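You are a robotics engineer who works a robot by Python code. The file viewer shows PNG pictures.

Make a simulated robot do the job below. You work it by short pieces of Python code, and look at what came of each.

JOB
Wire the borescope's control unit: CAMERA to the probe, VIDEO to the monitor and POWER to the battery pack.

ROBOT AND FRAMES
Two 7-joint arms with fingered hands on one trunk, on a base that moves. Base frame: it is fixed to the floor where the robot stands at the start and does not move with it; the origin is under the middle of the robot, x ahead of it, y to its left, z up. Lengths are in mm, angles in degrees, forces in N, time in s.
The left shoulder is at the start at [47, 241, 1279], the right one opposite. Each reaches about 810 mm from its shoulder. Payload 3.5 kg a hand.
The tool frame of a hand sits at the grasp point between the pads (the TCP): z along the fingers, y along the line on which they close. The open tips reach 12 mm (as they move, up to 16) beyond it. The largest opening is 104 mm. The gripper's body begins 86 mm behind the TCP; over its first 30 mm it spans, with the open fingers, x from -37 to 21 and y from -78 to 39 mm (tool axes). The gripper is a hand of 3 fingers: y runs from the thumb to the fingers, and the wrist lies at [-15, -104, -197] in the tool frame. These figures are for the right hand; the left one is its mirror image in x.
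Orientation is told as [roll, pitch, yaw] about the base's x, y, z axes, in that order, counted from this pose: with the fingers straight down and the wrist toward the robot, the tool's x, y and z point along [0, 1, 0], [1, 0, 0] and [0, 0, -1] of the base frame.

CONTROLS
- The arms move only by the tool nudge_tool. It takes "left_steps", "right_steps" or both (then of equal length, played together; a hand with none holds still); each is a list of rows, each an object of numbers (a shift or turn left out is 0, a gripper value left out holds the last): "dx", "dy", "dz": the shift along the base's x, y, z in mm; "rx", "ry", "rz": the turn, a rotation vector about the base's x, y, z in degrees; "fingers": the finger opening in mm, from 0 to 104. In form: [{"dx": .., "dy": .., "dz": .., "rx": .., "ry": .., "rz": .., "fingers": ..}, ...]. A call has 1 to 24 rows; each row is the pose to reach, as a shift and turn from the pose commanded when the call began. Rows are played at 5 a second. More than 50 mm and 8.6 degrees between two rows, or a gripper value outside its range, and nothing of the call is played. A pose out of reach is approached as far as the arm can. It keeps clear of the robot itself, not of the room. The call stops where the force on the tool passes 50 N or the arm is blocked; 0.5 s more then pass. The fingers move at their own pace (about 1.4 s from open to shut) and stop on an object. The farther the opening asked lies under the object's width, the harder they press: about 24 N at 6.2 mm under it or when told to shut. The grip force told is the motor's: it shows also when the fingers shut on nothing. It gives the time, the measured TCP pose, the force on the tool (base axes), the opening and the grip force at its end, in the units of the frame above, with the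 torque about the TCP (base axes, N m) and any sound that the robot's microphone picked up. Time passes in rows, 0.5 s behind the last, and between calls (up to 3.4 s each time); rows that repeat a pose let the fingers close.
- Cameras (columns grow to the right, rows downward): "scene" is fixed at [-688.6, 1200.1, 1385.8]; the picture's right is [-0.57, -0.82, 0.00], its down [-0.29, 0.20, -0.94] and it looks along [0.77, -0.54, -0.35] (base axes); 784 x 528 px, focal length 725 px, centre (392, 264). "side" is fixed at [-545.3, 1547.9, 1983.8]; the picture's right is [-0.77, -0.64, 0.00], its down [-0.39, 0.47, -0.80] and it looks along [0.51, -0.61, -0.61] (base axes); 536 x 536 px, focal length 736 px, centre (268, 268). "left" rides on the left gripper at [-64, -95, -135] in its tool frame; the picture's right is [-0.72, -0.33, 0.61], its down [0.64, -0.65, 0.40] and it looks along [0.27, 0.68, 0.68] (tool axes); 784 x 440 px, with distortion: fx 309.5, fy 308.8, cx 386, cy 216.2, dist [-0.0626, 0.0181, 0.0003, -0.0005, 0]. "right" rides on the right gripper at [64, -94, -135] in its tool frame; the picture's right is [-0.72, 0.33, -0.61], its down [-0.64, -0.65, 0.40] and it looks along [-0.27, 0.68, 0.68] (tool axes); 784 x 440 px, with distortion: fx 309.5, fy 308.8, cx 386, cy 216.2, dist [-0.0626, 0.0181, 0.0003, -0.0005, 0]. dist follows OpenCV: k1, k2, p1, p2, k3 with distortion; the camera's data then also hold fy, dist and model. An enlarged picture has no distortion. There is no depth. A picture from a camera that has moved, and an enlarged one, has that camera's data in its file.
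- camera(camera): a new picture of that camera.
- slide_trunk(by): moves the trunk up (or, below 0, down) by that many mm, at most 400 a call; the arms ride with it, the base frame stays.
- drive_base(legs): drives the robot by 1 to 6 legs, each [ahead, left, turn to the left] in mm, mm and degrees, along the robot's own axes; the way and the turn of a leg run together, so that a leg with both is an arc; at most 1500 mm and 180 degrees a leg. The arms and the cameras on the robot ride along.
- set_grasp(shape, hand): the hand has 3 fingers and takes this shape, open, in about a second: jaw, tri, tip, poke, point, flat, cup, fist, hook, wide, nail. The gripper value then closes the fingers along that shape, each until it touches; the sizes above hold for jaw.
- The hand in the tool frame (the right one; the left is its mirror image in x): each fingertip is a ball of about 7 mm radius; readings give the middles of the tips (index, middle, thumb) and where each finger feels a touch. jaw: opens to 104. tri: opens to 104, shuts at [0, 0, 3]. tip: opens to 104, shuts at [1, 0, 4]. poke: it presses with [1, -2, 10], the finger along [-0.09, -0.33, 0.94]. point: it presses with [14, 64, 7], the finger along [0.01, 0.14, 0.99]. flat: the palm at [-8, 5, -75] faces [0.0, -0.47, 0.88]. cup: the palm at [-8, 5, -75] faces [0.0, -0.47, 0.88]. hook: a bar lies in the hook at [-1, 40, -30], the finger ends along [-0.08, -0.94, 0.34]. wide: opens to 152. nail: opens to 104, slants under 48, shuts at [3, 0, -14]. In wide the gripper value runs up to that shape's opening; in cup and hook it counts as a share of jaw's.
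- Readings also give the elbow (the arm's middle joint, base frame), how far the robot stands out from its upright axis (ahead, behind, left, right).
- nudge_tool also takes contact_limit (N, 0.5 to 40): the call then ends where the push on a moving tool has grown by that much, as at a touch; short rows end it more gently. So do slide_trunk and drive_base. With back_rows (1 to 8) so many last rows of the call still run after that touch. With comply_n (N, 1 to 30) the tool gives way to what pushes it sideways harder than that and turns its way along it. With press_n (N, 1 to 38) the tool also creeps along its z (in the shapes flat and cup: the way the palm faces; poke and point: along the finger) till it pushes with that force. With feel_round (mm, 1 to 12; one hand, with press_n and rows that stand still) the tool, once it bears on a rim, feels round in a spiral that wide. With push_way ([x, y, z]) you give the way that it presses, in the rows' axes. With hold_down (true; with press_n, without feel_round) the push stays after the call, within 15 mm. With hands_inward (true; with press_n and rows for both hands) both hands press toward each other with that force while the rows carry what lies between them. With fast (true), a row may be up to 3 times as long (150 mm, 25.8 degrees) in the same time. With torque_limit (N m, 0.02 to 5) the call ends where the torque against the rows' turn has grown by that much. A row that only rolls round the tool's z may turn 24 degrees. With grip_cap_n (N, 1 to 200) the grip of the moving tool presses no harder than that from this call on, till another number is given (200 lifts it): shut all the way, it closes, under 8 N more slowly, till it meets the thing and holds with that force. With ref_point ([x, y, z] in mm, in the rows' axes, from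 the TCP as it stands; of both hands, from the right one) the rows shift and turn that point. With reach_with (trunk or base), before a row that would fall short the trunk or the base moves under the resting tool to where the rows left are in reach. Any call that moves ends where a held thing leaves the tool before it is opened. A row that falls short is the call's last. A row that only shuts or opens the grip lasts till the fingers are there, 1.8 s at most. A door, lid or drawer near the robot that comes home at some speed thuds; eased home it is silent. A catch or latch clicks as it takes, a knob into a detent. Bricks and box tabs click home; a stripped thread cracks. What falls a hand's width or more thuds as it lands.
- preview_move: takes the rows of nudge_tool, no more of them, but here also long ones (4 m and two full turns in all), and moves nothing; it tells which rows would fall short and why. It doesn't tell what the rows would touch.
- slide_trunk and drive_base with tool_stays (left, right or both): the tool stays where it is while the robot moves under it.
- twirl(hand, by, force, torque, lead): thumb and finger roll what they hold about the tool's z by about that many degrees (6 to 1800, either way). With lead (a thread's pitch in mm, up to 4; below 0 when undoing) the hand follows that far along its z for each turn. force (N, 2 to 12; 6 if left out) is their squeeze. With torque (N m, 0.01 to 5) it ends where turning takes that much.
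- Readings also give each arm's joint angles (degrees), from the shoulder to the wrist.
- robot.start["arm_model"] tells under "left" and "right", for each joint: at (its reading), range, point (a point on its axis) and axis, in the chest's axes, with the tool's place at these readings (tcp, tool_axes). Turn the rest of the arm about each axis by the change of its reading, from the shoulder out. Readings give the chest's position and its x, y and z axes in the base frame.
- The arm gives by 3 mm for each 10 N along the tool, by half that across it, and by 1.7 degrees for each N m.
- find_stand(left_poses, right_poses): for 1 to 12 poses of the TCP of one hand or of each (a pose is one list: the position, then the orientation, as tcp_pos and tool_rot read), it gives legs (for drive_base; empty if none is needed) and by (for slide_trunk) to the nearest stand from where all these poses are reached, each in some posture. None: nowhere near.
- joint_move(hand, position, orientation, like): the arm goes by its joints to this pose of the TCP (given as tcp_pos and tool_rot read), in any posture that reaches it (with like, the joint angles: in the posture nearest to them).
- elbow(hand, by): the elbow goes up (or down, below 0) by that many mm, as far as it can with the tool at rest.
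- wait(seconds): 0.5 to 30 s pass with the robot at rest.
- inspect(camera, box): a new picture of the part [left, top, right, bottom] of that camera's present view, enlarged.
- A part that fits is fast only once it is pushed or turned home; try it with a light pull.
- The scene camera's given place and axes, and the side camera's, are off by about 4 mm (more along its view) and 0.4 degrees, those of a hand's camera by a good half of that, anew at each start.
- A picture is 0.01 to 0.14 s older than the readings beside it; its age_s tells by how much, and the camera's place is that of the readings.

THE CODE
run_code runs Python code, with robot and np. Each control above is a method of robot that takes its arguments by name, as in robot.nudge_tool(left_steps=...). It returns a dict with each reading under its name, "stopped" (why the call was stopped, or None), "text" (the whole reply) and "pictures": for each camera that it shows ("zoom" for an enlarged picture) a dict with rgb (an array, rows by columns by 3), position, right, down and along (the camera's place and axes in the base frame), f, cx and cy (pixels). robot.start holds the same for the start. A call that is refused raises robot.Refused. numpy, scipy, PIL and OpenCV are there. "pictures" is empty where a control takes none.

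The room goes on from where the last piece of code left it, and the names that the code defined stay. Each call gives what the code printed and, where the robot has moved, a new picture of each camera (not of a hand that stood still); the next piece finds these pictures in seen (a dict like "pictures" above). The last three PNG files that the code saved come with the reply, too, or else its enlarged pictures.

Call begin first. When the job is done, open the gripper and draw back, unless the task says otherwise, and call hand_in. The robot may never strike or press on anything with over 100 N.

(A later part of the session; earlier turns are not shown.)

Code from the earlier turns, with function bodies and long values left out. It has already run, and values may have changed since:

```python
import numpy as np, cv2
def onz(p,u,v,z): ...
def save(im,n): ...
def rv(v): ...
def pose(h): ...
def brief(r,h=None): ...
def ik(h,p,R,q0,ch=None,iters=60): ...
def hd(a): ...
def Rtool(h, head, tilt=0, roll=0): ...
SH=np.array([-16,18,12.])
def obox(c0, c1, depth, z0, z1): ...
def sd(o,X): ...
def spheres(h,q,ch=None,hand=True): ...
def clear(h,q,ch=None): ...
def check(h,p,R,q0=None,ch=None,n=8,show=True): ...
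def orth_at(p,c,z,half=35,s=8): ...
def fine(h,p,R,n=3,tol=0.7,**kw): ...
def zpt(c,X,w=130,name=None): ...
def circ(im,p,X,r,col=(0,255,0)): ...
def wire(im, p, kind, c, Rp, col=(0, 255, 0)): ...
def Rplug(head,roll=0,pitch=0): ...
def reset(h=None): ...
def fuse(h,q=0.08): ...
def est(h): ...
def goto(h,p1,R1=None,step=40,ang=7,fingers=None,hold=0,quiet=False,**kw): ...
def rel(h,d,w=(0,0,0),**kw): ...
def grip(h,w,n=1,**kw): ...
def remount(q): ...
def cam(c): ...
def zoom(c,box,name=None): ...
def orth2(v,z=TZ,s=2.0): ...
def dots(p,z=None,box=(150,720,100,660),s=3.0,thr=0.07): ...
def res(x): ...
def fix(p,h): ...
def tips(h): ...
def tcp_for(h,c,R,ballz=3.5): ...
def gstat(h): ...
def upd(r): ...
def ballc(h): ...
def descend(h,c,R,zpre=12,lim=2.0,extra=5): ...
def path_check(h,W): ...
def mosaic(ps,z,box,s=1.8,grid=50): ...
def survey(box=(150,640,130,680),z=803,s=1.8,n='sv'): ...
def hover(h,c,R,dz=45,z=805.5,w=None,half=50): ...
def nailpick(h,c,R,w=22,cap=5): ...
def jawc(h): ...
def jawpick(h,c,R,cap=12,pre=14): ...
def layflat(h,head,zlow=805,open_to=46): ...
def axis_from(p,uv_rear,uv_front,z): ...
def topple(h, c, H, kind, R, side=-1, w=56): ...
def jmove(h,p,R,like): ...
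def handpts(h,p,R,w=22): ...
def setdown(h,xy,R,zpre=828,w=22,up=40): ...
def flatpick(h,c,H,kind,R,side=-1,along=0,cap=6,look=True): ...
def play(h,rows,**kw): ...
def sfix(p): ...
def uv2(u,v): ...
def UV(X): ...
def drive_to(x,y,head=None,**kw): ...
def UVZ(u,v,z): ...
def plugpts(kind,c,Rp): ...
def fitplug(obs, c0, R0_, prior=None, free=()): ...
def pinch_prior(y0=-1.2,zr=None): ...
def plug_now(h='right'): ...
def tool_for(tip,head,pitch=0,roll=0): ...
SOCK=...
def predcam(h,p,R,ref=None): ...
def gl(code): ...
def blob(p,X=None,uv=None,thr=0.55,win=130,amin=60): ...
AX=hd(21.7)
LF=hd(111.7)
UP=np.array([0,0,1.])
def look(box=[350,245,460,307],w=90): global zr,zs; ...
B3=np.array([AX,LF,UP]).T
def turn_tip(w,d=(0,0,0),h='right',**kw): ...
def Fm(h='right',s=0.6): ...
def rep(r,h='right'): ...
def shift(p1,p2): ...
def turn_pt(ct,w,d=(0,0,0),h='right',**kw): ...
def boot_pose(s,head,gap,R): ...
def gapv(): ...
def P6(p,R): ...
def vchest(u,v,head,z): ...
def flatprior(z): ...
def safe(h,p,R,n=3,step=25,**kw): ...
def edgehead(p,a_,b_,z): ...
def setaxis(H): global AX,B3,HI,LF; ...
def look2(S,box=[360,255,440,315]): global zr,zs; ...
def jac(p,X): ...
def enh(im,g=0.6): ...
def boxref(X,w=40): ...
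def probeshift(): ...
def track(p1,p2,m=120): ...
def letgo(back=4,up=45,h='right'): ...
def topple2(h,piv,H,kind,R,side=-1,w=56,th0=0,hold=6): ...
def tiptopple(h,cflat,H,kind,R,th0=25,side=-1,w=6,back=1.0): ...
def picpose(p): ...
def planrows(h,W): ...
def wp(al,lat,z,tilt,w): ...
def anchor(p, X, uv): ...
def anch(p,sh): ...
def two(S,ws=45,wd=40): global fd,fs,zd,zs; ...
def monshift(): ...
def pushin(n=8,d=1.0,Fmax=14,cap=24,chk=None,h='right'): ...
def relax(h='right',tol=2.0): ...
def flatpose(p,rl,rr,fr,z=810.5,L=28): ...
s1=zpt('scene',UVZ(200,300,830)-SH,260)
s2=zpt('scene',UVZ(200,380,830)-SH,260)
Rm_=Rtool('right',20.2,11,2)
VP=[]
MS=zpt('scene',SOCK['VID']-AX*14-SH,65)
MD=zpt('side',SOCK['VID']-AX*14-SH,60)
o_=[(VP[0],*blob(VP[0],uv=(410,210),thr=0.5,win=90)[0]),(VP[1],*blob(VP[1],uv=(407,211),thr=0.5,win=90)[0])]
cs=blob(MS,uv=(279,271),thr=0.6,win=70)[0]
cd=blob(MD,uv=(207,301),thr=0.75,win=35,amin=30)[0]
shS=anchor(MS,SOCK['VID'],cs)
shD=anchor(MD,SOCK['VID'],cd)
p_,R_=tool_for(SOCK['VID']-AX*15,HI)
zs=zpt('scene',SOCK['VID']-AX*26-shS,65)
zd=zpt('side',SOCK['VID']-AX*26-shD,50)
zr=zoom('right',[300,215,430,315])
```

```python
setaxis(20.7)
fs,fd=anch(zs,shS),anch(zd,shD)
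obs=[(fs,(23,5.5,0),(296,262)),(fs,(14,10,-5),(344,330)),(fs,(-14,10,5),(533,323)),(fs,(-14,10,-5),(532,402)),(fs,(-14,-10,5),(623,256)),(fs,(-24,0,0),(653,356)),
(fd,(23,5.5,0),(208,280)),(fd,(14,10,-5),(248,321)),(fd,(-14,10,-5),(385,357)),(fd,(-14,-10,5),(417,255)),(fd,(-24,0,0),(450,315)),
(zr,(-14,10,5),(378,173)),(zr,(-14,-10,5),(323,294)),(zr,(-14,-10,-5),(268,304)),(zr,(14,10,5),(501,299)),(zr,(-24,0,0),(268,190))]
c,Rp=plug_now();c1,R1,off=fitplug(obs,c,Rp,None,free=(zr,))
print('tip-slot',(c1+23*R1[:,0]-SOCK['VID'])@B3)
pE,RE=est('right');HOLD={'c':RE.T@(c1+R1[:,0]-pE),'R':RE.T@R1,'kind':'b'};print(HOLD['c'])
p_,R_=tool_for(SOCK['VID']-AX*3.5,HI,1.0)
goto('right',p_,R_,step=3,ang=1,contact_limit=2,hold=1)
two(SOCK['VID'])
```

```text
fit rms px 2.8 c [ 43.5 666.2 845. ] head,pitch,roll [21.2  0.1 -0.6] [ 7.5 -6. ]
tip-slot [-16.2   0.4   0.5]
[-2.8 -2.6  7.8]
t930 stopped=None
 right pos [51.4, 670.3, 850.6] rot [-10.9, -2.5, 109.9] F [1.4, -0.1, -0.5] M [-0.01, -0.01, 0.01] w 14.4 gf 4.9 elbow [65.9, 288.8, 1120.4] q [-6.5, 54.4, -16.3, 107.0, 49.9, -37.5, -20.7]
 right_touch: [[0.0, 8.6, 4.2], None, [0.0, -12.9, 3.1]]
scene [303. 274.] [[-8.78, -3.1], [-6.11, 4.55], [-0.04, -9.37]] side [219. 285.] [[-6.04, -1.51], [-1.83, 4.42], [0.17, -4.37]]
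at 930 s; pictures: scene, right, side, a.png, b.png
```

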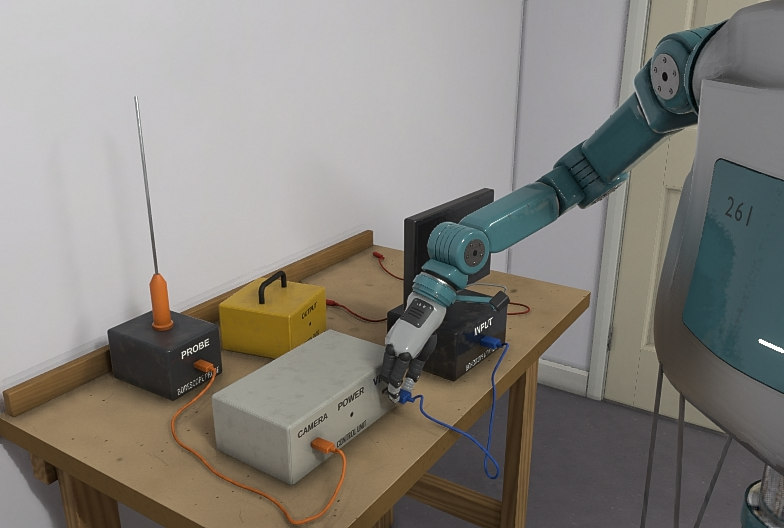

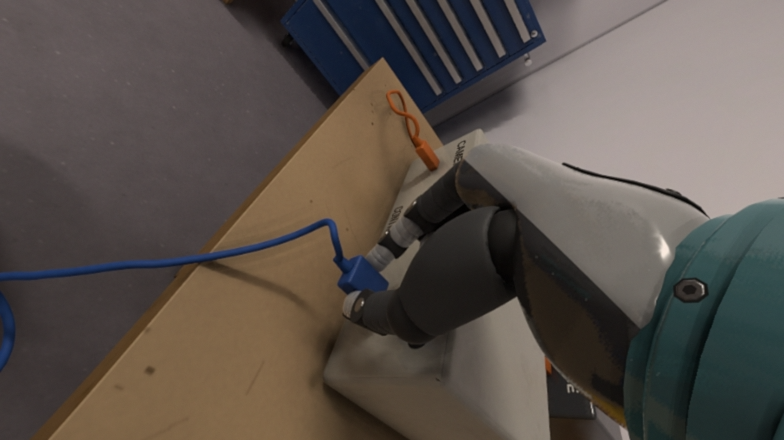

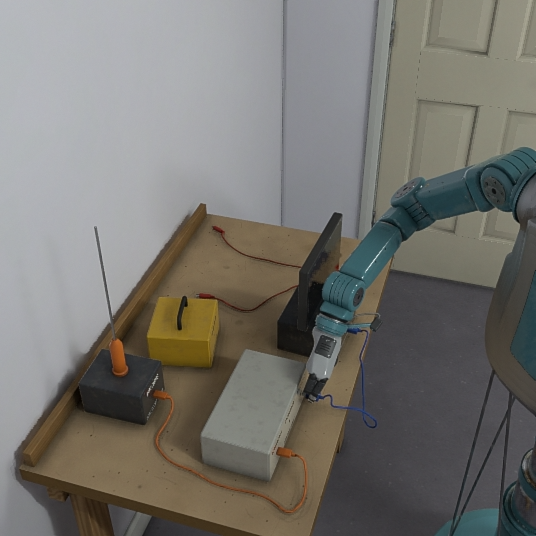

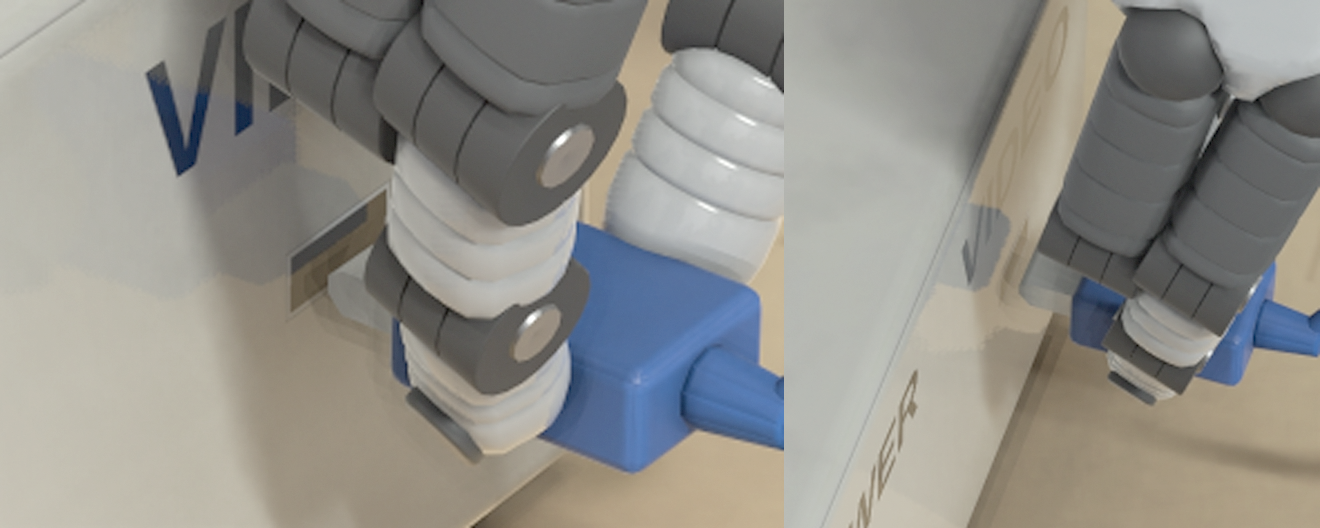

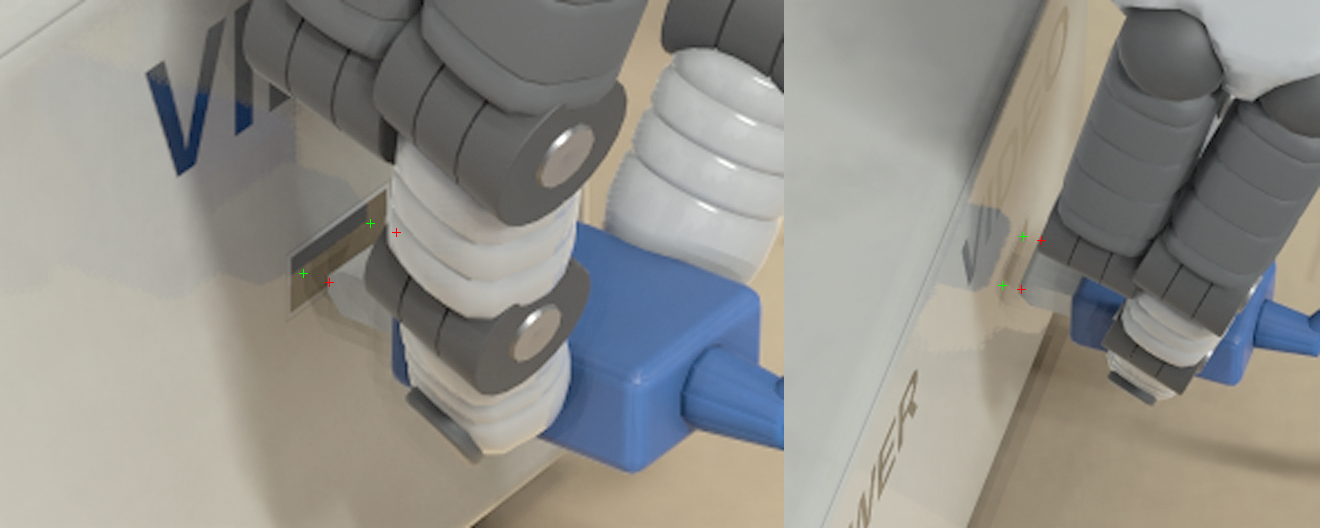

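```python
rel('right',UP*0.3-LF*0.3,step=1,quiet=True)
pC=pose('right')[0]
r=rel('right',AX*8,step=0.6,contact_limit=2,quiet=True);rep(r)
two(SOCK['VID']);g0=np.hstack([enh(zs['rgb']),enh(zd['rgb'])[:528]])
CU2=zoom('scene',[300,320,360,360]);save(CU2['rgb'],'c')
def cushift():return track(CU2,zoom('scene',[300,320,360,360]))
```

```text
t933 stopped=stopped in row 11 (right hand): the force on the tool changed by as much as was asked; the commanded pose now lies on the row's line, as far along as the tool got
 right pos [56.1, 673.3, 851.7] rot [-10.9, -2.6, 109.7] F [-0.8, 0.0, 0.1] M [0.0, 0.01, -0.02] w 15.8 gf 6.4 elbow [68.4, 289.1, 1121.2] q [-5.7, 54.6, -16.6, 106.3, 50.9, -37.3, -21.5]
 right_touch: [[-0.4, 8.6, 3.5], None, [0.1, -11.4, 3.4]]
[5.5 1.1 1. ] F [-0.7  0.3  0.1] M [ 0.  0. -0.] gf 6.4 w 15.8 stopped in row 11 (right hand): the force on the tool changed by as much as was asked; the commanded pose now lies on the row's line, as far along as the tool got
scene [303. 274.] [[-8.78, -3.1], [-6.11, 4.55], [-0.04, -9.37]] side [219. 285.] [[-6.04, -1.51], [-1.83, 4.42], [0.17, -4.37]]
at 933 s; pictures: scene, right, side, a.png, b.png, c.png
```

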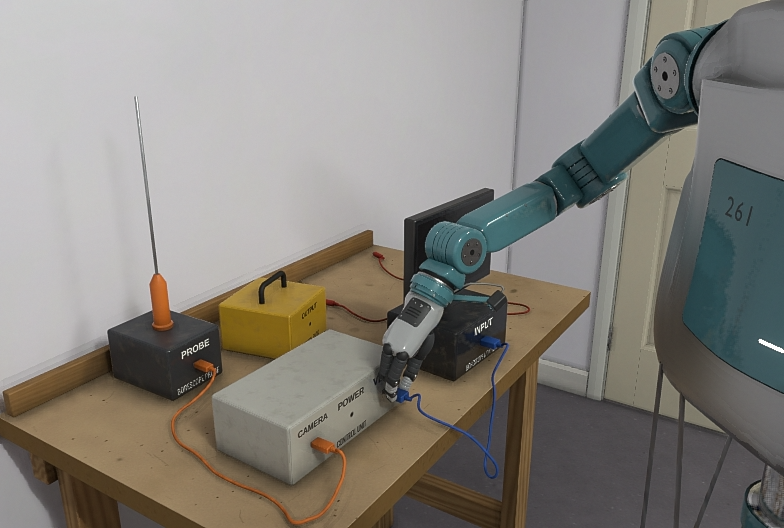

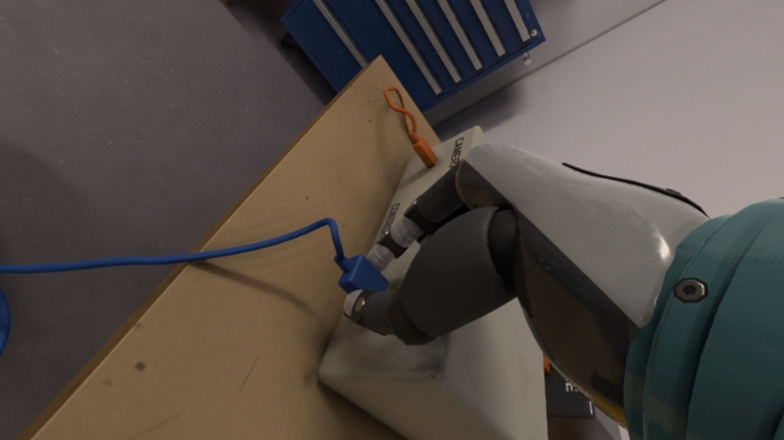

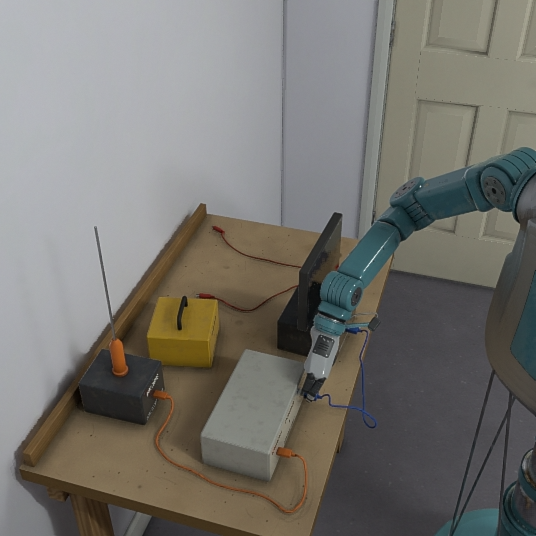

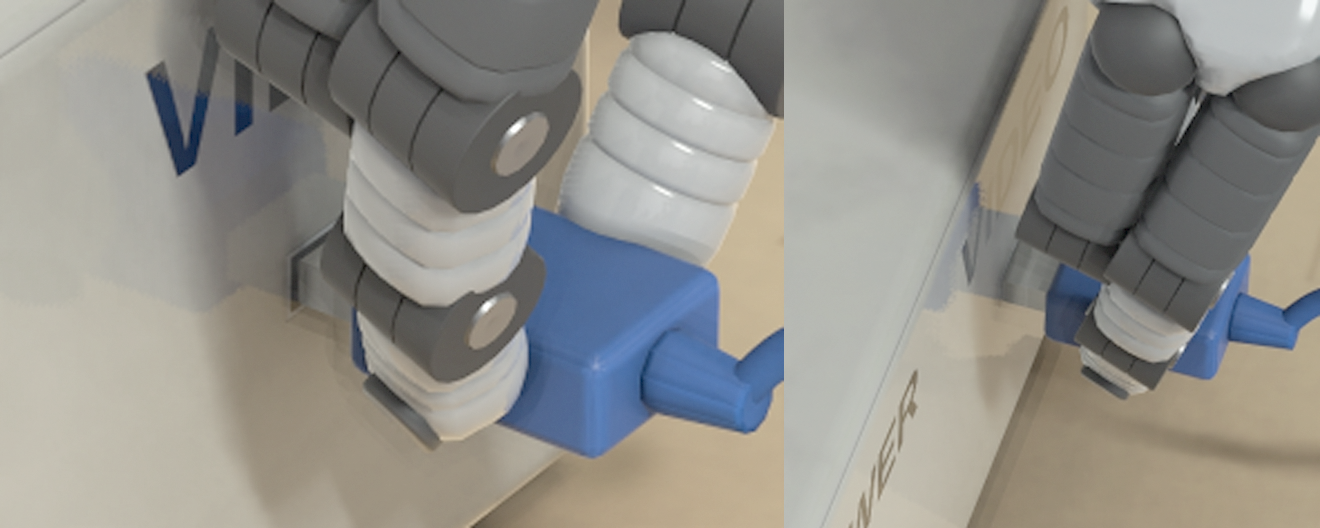

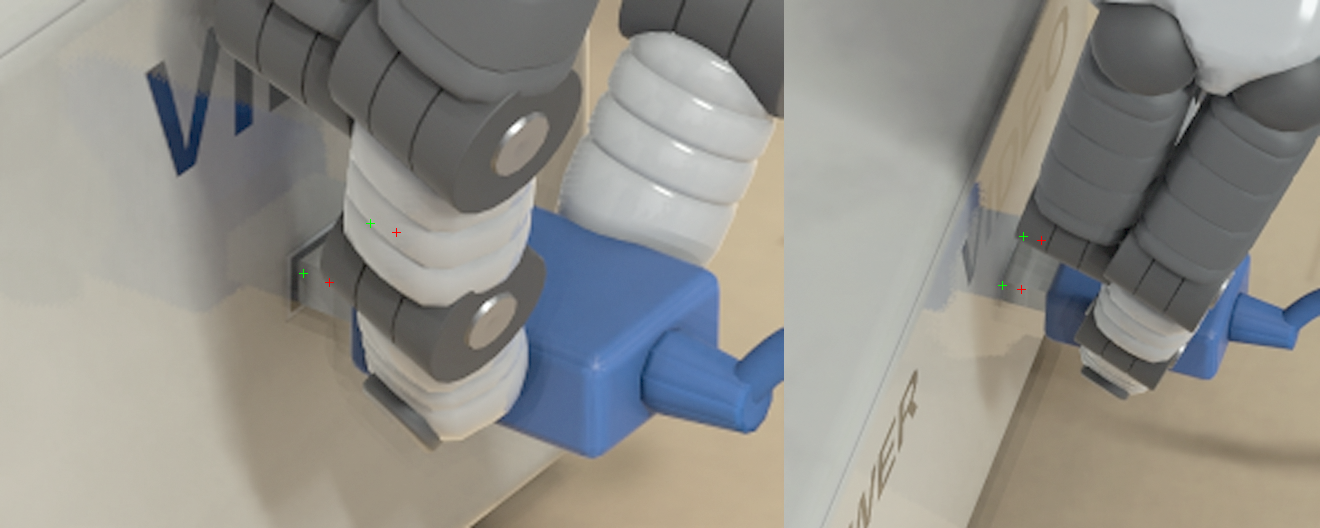

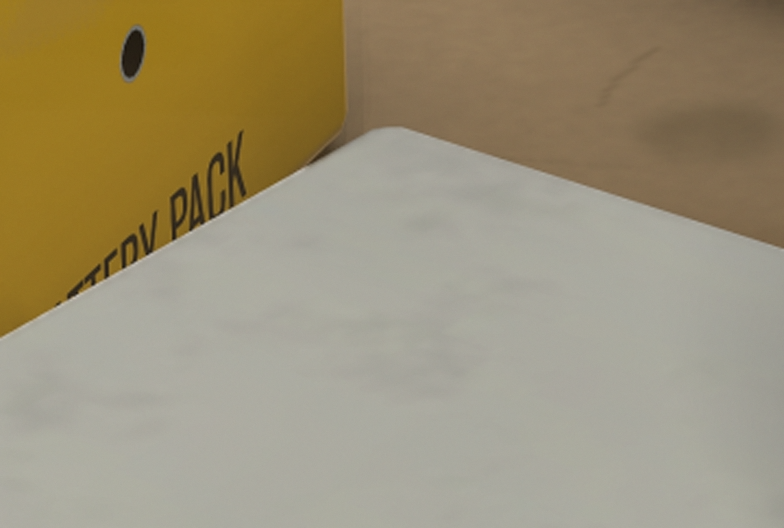

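```python
CU2=zoom('scene',[325,385,375,419])
def cushift():return track(CU2,zoom('scene',[325,385,375,419]))
print(pushin(n=4,d=1.0,Fmax=6,cap=13,chk=cushift))
print(pushin(n=5,d=1.0,Fmax=7,cap=17,chk=cushift))
two(SOCK['VID'],60,50)
```

```text
[5.8 1.4 1. ] F [-3.1 -0.3 -0.1] M [0. 0. 0.] gf 9.3 w 14.9 None
    [[0.7, 8.4, 4.2], None, [-0.2, -12.0, 3.1]] (0, 0, 1.0)
[6.1 1.7 1.3] F [-3.5  1.4 -0.1] M [0. 0. 0.] gf 13.6 w 14.2 None
    [[1.0, 9.1, 3.9], None, [0.0, -12.7, 3.5]] (0, 0, 1.0)
[6.3 1.5 0.8] F [-4.2  1.1 -0.3] M [-0.  0.  0.] gf 12.7 w 13.9 None
    [[-0.4, 8.6, 4.1], None, [-0.1, -12.2, 3.0]] (0, 0, 1.0)
[7.8 2.6 0.5] F [-3.6  0.7  0.7] M [-0.   0.1  0. ] gf 13.2 w 13.9 None
    [[0.8, 9.1, 4.0], None, [-0.6, -12.1, 3.4]] (0, 0, 1.0)
None
[8.3 1.1 3.7] F [-5.5  1.   0.9] M [-0.  0. -0.] gf 16.9 w 14.0 None
    [[0.7, 8.8, 4.0], None, [-0.4, -12.2, 2.5]] (0, 0, 1.0)
[8.7 1.4 3.4] F [-5.6  0.8  1.8] M [-0.  0. -0.] gf 16.6 w 14.0 None
    [[1.0, 9.0, 4.2], None, [-0.3, -12.3, 2.7]] (0, 0, 1.0)
[9.  1.4 3.9] F [-6.6 -0.1  0.2] M [-0.  0. -0.] gf 16.8 w 14.0 None
    [[0.7, 9.2, 4.0], None, [1.2, -11.8, 3.0]] (0, 0, 1.0)
[9.6 2.  1.6] F [-6.7  0.5  1.3] M [ 0.  0. -0.] gf 16.6 w 13.4 None
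    [[0.6, 9.7, 3.7], None, [1.1, -11.8, 3.7]] (0, 0, 1.0)
[9.9 1.6 2. ] F [-8.4  1.   1.6] M [ 0.  0. -0.] gf 17.4 w 13.1 None
    [[0.6, 8.7, 4.1], None, [-0.3, -11.3, 2.9]] (0, 0, 1.0)
force
scene [326. 272.] [[-7.17, -2.53], [-4.99, 3.71], [-0.03, -7.65]] side [229. 282.] [[-4.83, -1.21], [-1.46, 3.54], [0.14, -3.5]]
at 944 s; pictures: scene, right, side, a.png, b.png
```

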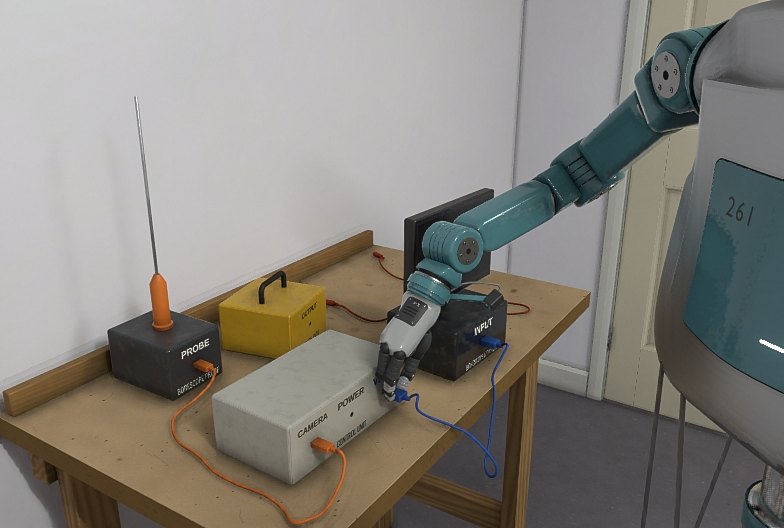

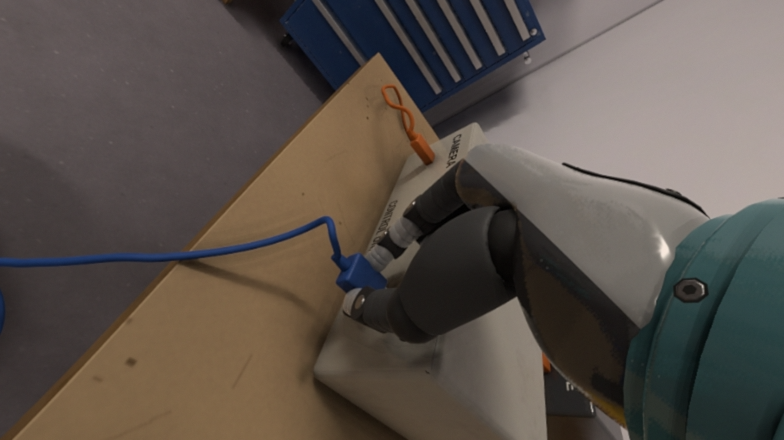

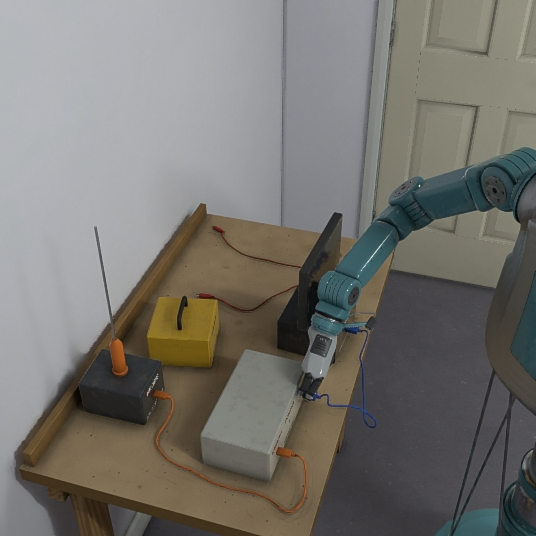

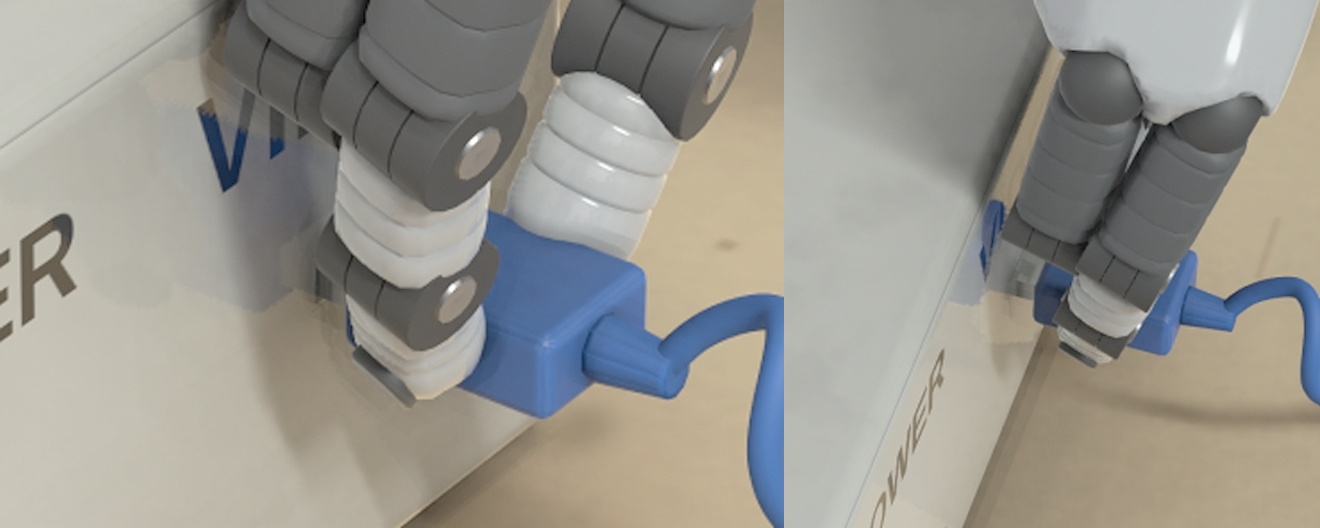

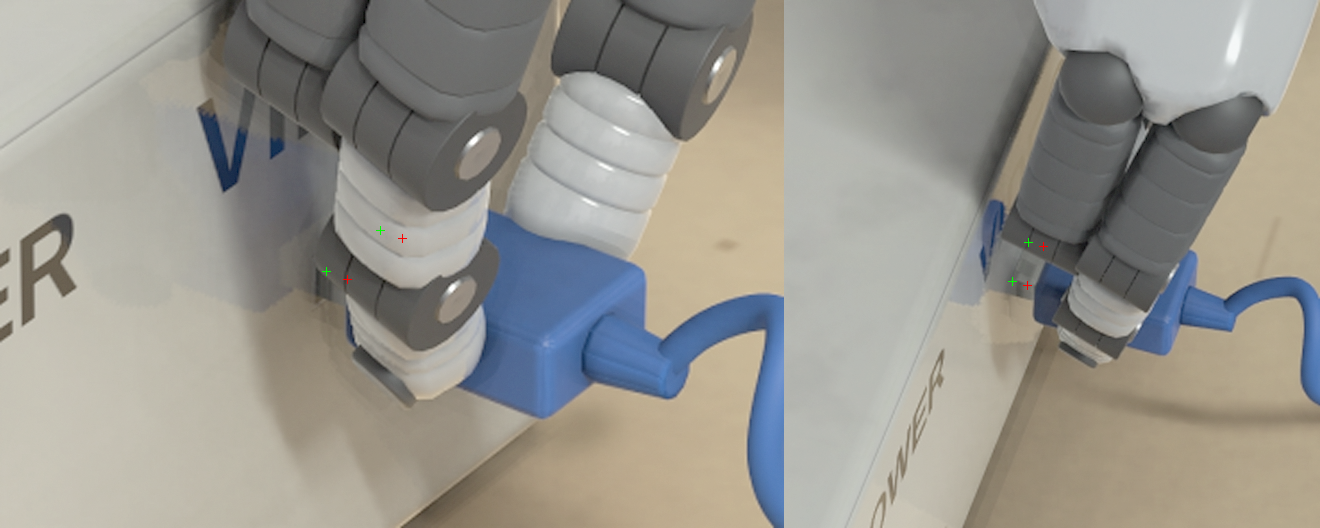

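```python
res_=pushin(n=4,d=1.0,Fmax=10.5,cap=22,chk=cushift);print(res_)
two(SOCK['VID'],60,50);g0=np.hstack([enh(zs['rgb']),enh(zd['rgb'])[:528]])
save(g0,'a')
```

```text
[9.4 1.5 1.9] F [-9.5  0.1  2.1] M [ 0.  0. -0.] gf 22.2 w 12.8 None
    [[1.2, 8.9, 3.7], None, [-0.5, -12.4, 3.1]] (0, -1, 1.0)
[10.   2.3  2.8] F [-10.8  -0.6   1.7] M [-0.   0.1 -0. ] gf 21.9 w 12.8 None
    [[1.2, 8.9, 4.1], None, [0.1, -12.4, 3.4]] (0, -1, 1.0)
force
scene [326. 272.] [[-7.17, -2.53], [-4.99, 3.71], [-0.03, -7.65]] side [229. 282.] [[-4.83, -1.21], [-1.46, 3.54], [0.14, -3.5]]
at 946 s; pictures: scene, side, b.png, a.png
```

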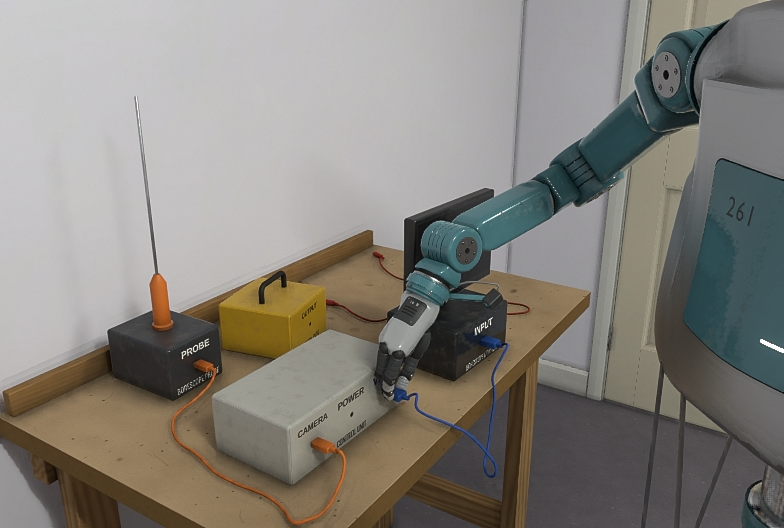

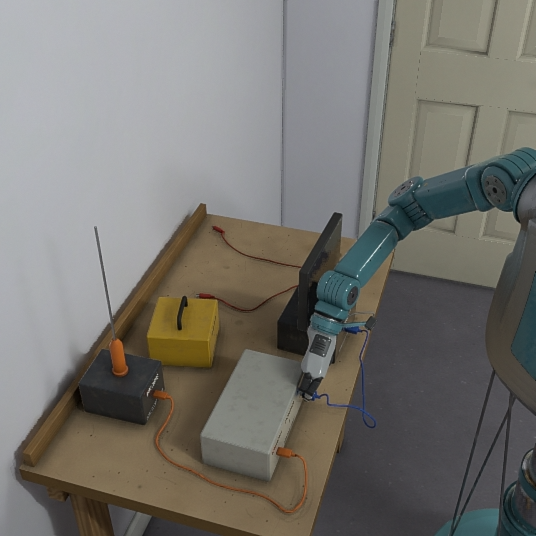

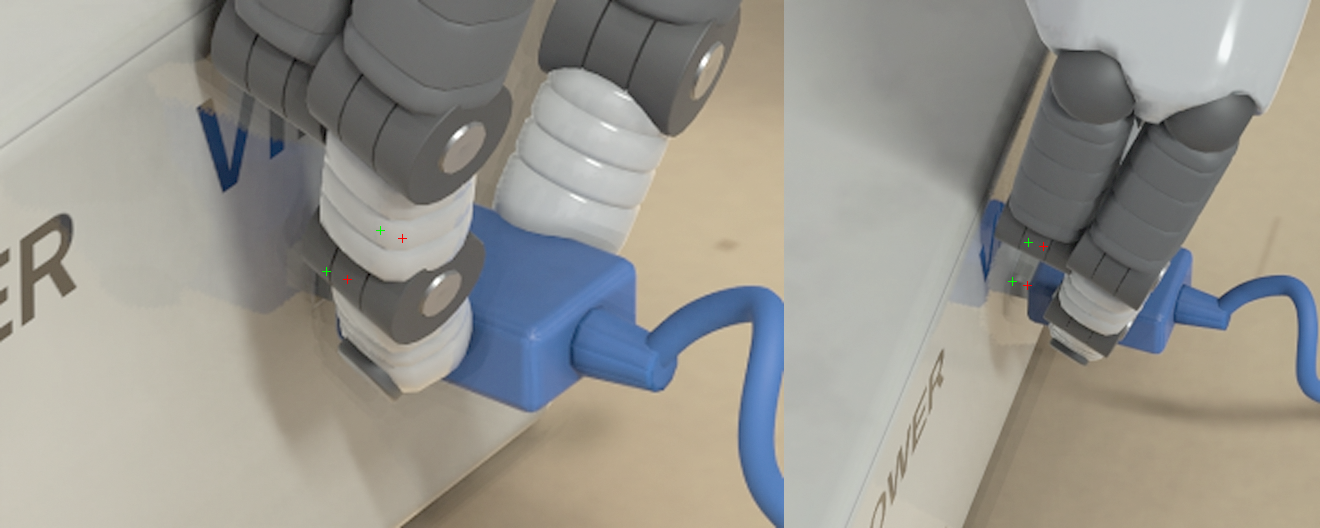

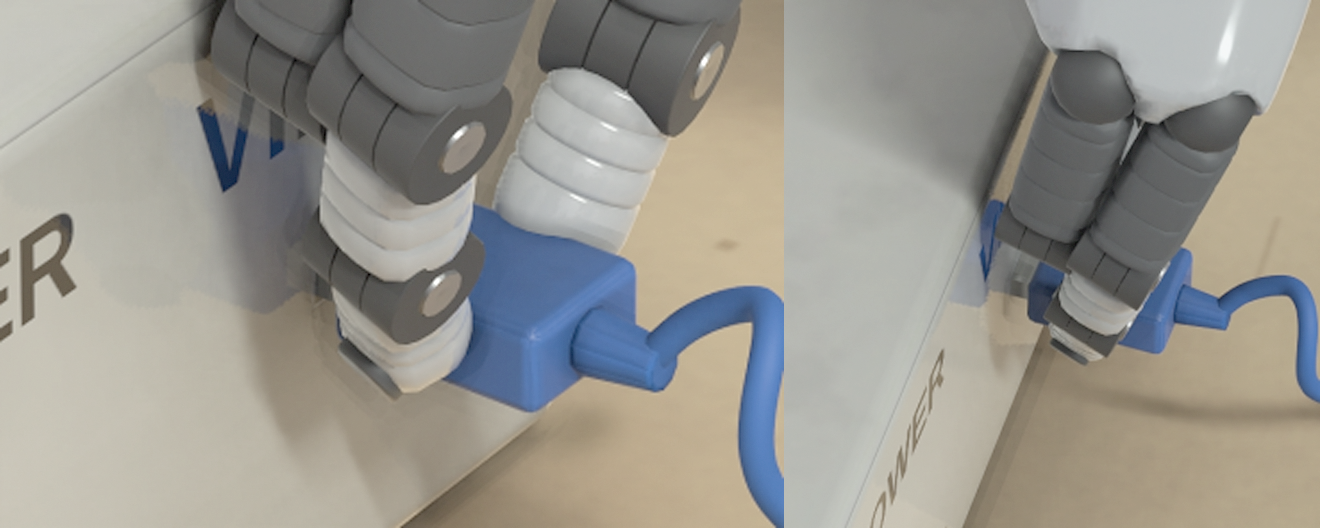

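```python
relax()
r=grip('right',28,3);rep(r);reset('right')
turn_pt((0,0,3.5),-LF*5,-AX*4.5-UP*3.5-LF*1.8,quiet=True,step=2,ang=2)
two(SOCK['VID'],60,50);g1=np.hstack([enh(zs['rgb']),enh(zd['rgb'])[:528]])
save(g1,'a');save(enh(zoom('right',[300,215,430,315])['rgb']),'b')
```

```text
[9.3 1.5 1.4] F [-3.4 -1.3  0. ] M [ 0.   0.  -0.1] gf 22.0 w 12.3 None
[8.7 1.9 1.5] F [-1.7 -3.3 -0.1] M [-0.1 -0.  -0.1] gf 22.2 w 13.7 None
[8.7 2.6 1.4] F [-0.3  0.1 -1. ] M [ 0. -0.  0.] gf 0.0 w 27.0 None
scene [326. 272.] [[-7.17, -2.53], [-4.99, 3.71], [-0.03, -7.65]] side [229. 282.] [[-4.83, -1.21], [-1.46, 3.54], [0.14, -3.5]]
at 952 s; pictures: scene, right, side, a.png, b.png
```

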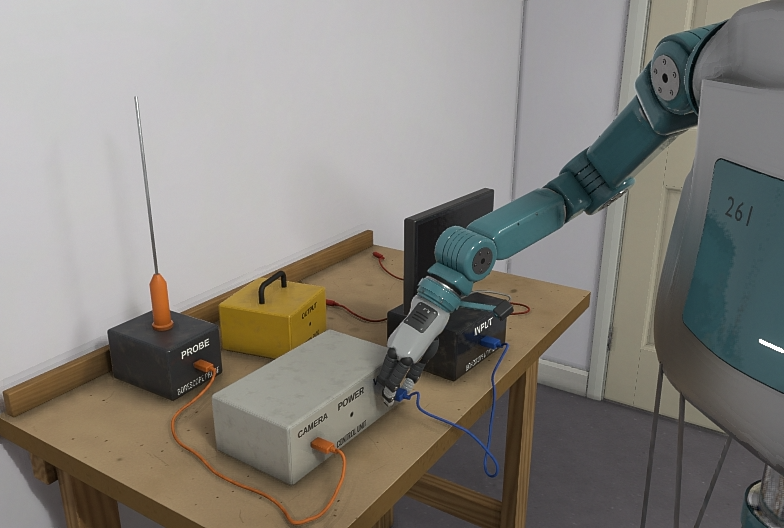

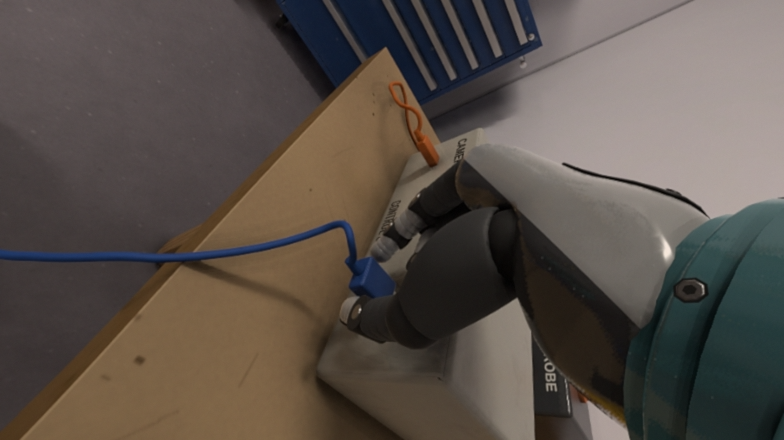

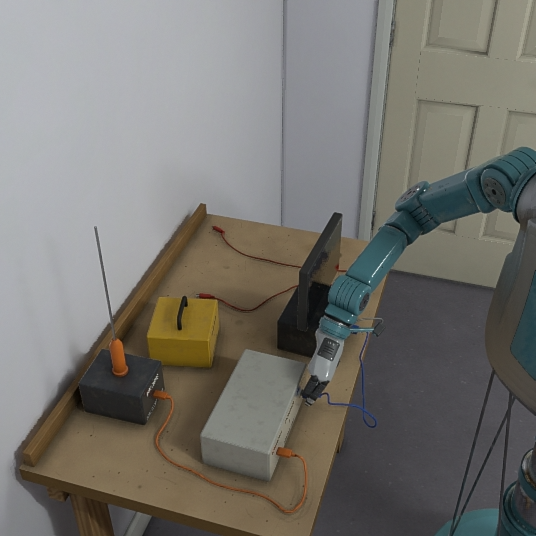

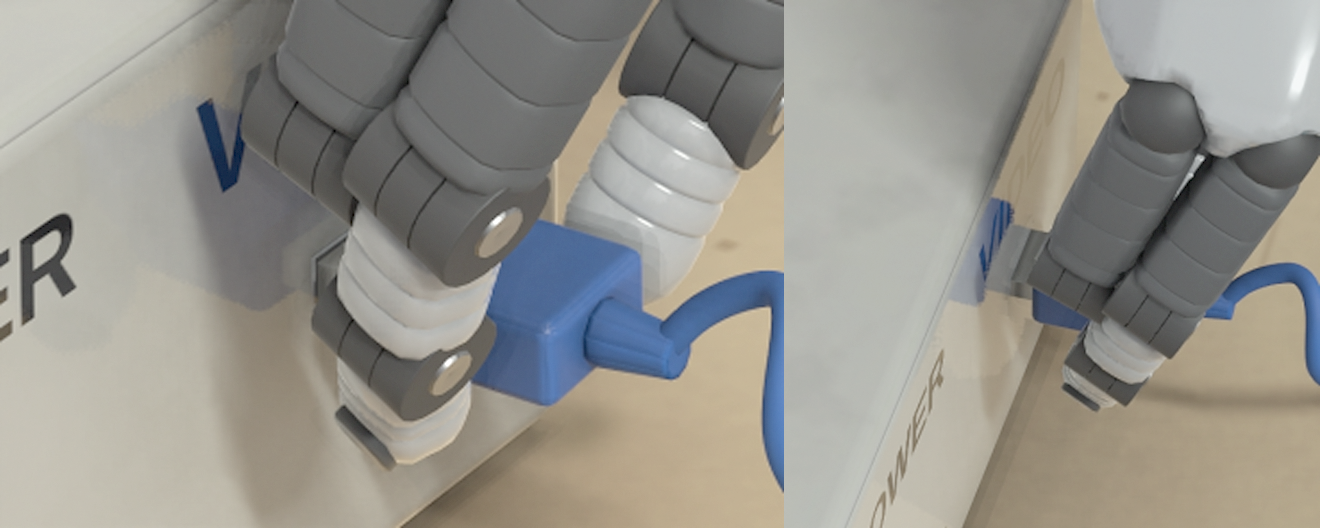

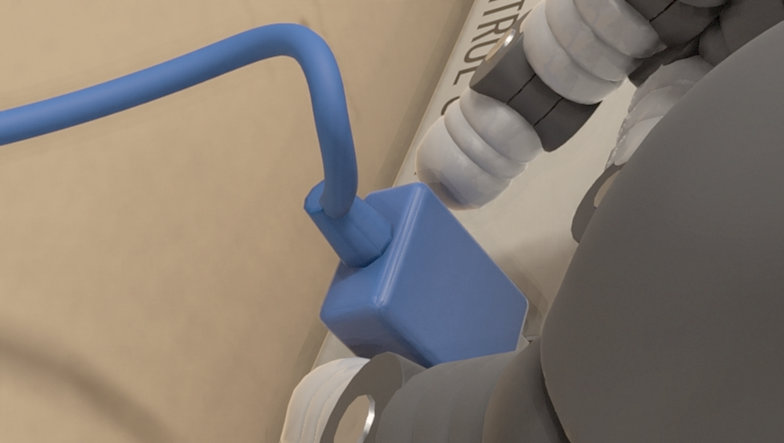

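```python
rel('right',-UP*0.4-LF*0.4,quiet=True)
r=grip('right',0,6,grip_cap_n=30);rep(r);gstat('right')
print(pushin(n=14,d=1.3,Fmax=16,cap=30,chk=cushift))
two(SOCK['VID'])
```

```text
[ 5.  -0.7 -2.8] F [ 2.1 -2.2  0.2] M [-0.  0. -0.] gf 23.8 w 14.9 None
 grip w 14.9 gf 23.8 tips [[2.5, 13.1, 4.5], [-8.9, -2.8, -57.1], [0.0, -17.4, 3.5]] touch [[2.1, 9.1, 4.0], None, [-0.5, -11.9, 2.2]] F [2.7, -1.3, 0.2]
[ 5.2 -0.7 -2.8] F [ 0.9 -0.5  0.9] M [ 0. -0. -0.] gf 24.0 w 14.7 None
    [[1.6, 9.3, 3.7], None, [1.0, -12.2, 3.2]] (-1, 0, 1.0)
[ 4.8  0.1 -1.6] F [-3.9  2.9  0.9] M [0.  0.1 0.1] gf 24.3 w 14.1 None
    [[0.3, 9.3, 4.4], None, [1.6, -10.8, 2.6]] (-1, 0, 1.0)
[ 5.3  0.4 -1.7] F [-6.4  3.9 -0.2] M [-0.   0.   0.1] gf 24.1 w 13.5 None
    [[-0.4, 10.7, 4.0], None, [1.2, -11.4, 3.2]] (-1, 0, 1.0)
[ 5.1  0.2 -1.6] F [-6.9  3.2 -0.4] M [0.  0.1 0.1] gf 24.3 w 13.4 None
    [[0.5, 10.1, 3.9], None, [1.8, -10.2, 3.4]] (-1, 0, 1.0)
[ 5.4  0.2 -1.5] F [-9.6  2.7  0.2] M [0. 0. 0.] gf 24.0 w 13.4 None
    [[-0.2, 9.8, 3.7], None, [1.6, -11.4, 3.4]] (-1, -1, 1.0)
[ 6.2  1.1 -2.8] F [-11.7   2.5   0. ] M [0. 0. 0.] gf 24.4 w 13.3 None
    [[-0.4, 10.3, 4.4], None, [1.7, -10.7, 2.3]] (-1, -1, 1.0)
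[ 6.5  0.7 -3.2] F [-12.1   2.   -0.4] M [-0.  0.  0.] gf 24.2 w 13.2 None
    [[0.2, 10.2, 3.7], None, [2.7, -11.1, 3.9]] (-1, -1, 1.0)
  !! heard: snap
[10.9  0.9 -3.1] F [-10.3   1.5  -0.2] M [-0.  0. -0.] gf 24.0 w 13.3 None
    [[0.2, 10.2, 3.6], None, [1.2, -11.4, 3.2]] (-1, -1, 1.0)
snap
scene [303. 274.] [[-8.78, -3.1], [-6.11, 4.55], [-0.04, -9.37]] side [219. 285.] [[-6.04, -1.51], [-1.83, 4.42], [0.17, -4.37]]
at 964 s; pictures: scene, right, side, a.png, b.png
```

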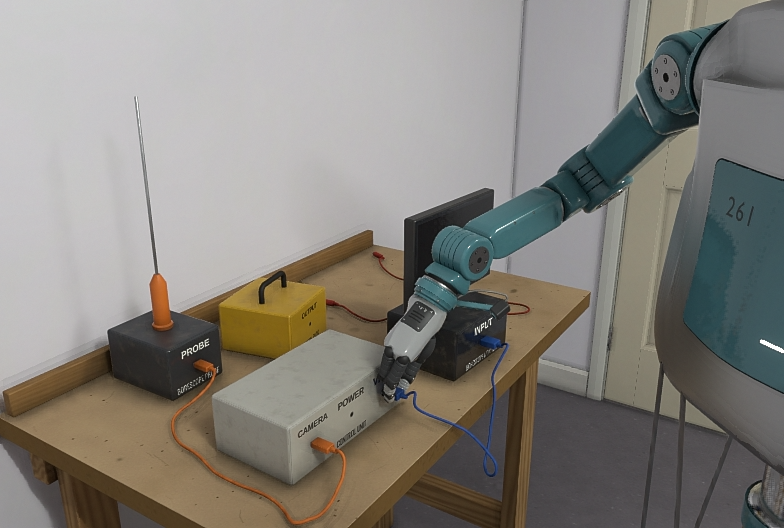

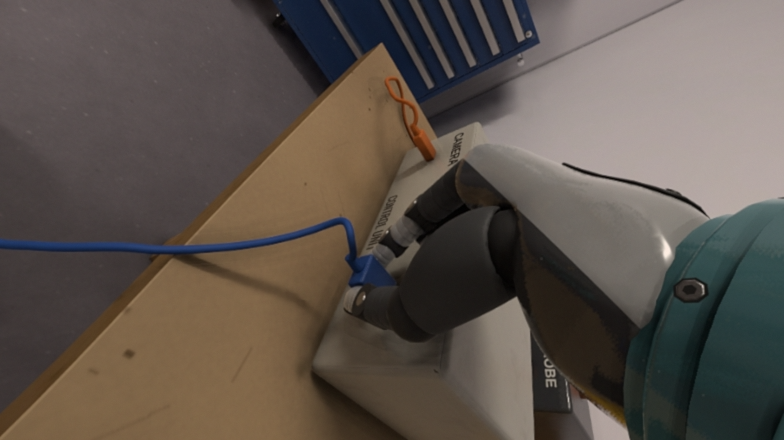

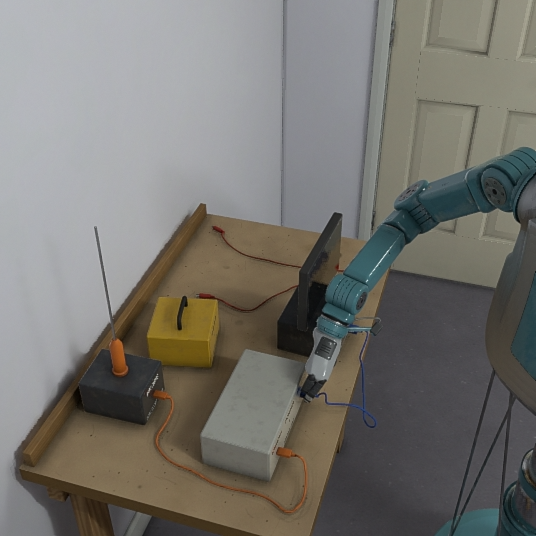

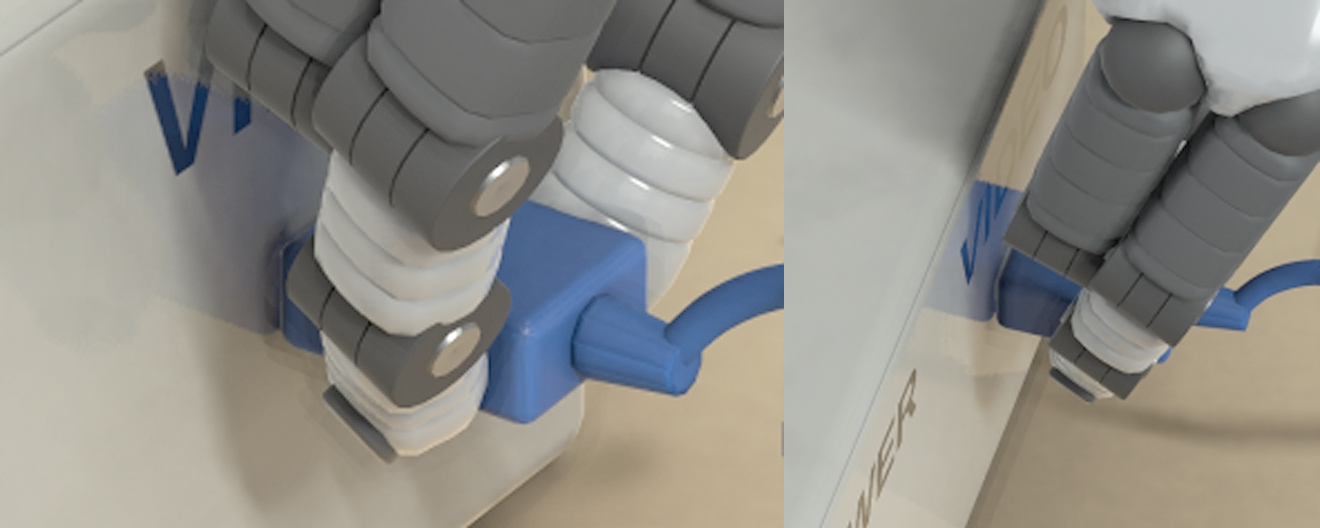

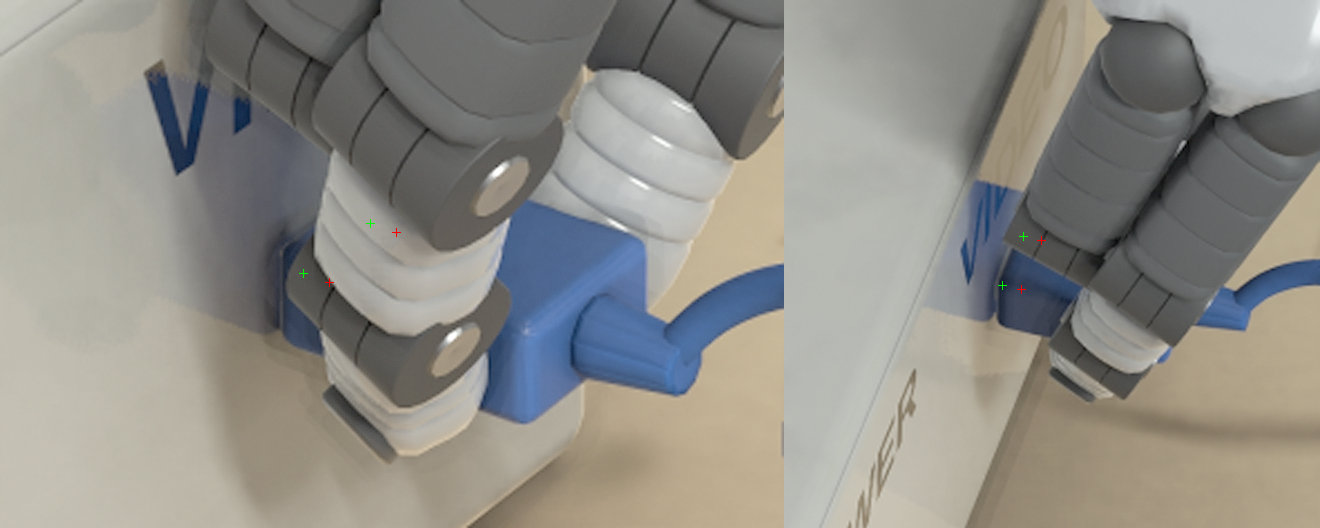

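```python
print(pushin(n=1,d=0.8,Fmax=16,cap=30,chk=cushift))
relax(tol=2.5)
grip('right',30,4,grip_cap_n=12);reset('right')
rel('right',-AX*6+UP*45,step=8,quiet=True)
Rm_=Rtool('right',20.7,14,0)
VP=[]
for d_ in ((-50,15,85),(-55,35,70)):
    if not safe('right',SOCK['POW']+B3@np.array(d_),Rm_,2,step=15):break
    VP.append(zpt('right',SOCK['POW'],150))
o_=[(v,*blob(v,SOCK['POW'],thr=0.5,win=70)[0]) for v in VP];print([o[1:] for o in o_],[onz(*o,844.5).round(1).tolist() for o in o_])
two(SOCK['VID'])
save(np.vstack([v['rgb'] for v in VP]),'b')
```

```text
[11.1  1.1 -3.2] F [-9.6  0.9  0.2] M [-0.  0. -0.] gf 23.8 w 13.3 None
    [[0.2, 9.5, 4.4], None, [0.7, -10.7, 3.1]] (-1, -1, 1.0)
None
[ 9.5  0.  -2.7] F [-2.9  1.5 -0.5] M [-0.   0.  -0.1] gf 24.3 w 13.2 None
at [  0.1 750.  929.5] clear (81, 'screen', 'fore') q [13.6, 44.2, -22.9, 114.9, 37.7, -63.4, -10.0]
at [-11.2 766.8 915.2] clear (88, 'screen', 'fore') q [15.8, 40.2, -25.8, 111.1, 34.6, -62.4, -10.8]
[(np.float64(407.58142340168877), np.float64(212.63329312424608)), (np.float64(413.49107142857144), np.float64(216.425))] [[53.0, 755.0, 844.5], [53.7, 755.1, 844.5]]
scene [303. 274.] [[-8.78, -3.1], [-6.11, 4.55], [-0.04, -9.37]] side [219. 285.] [[-6.04, -1.51], [-1.83, 4.42], [0.17, -4.37]]
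at 973 s; pictures: scene, right, side, a.png, b.png
```

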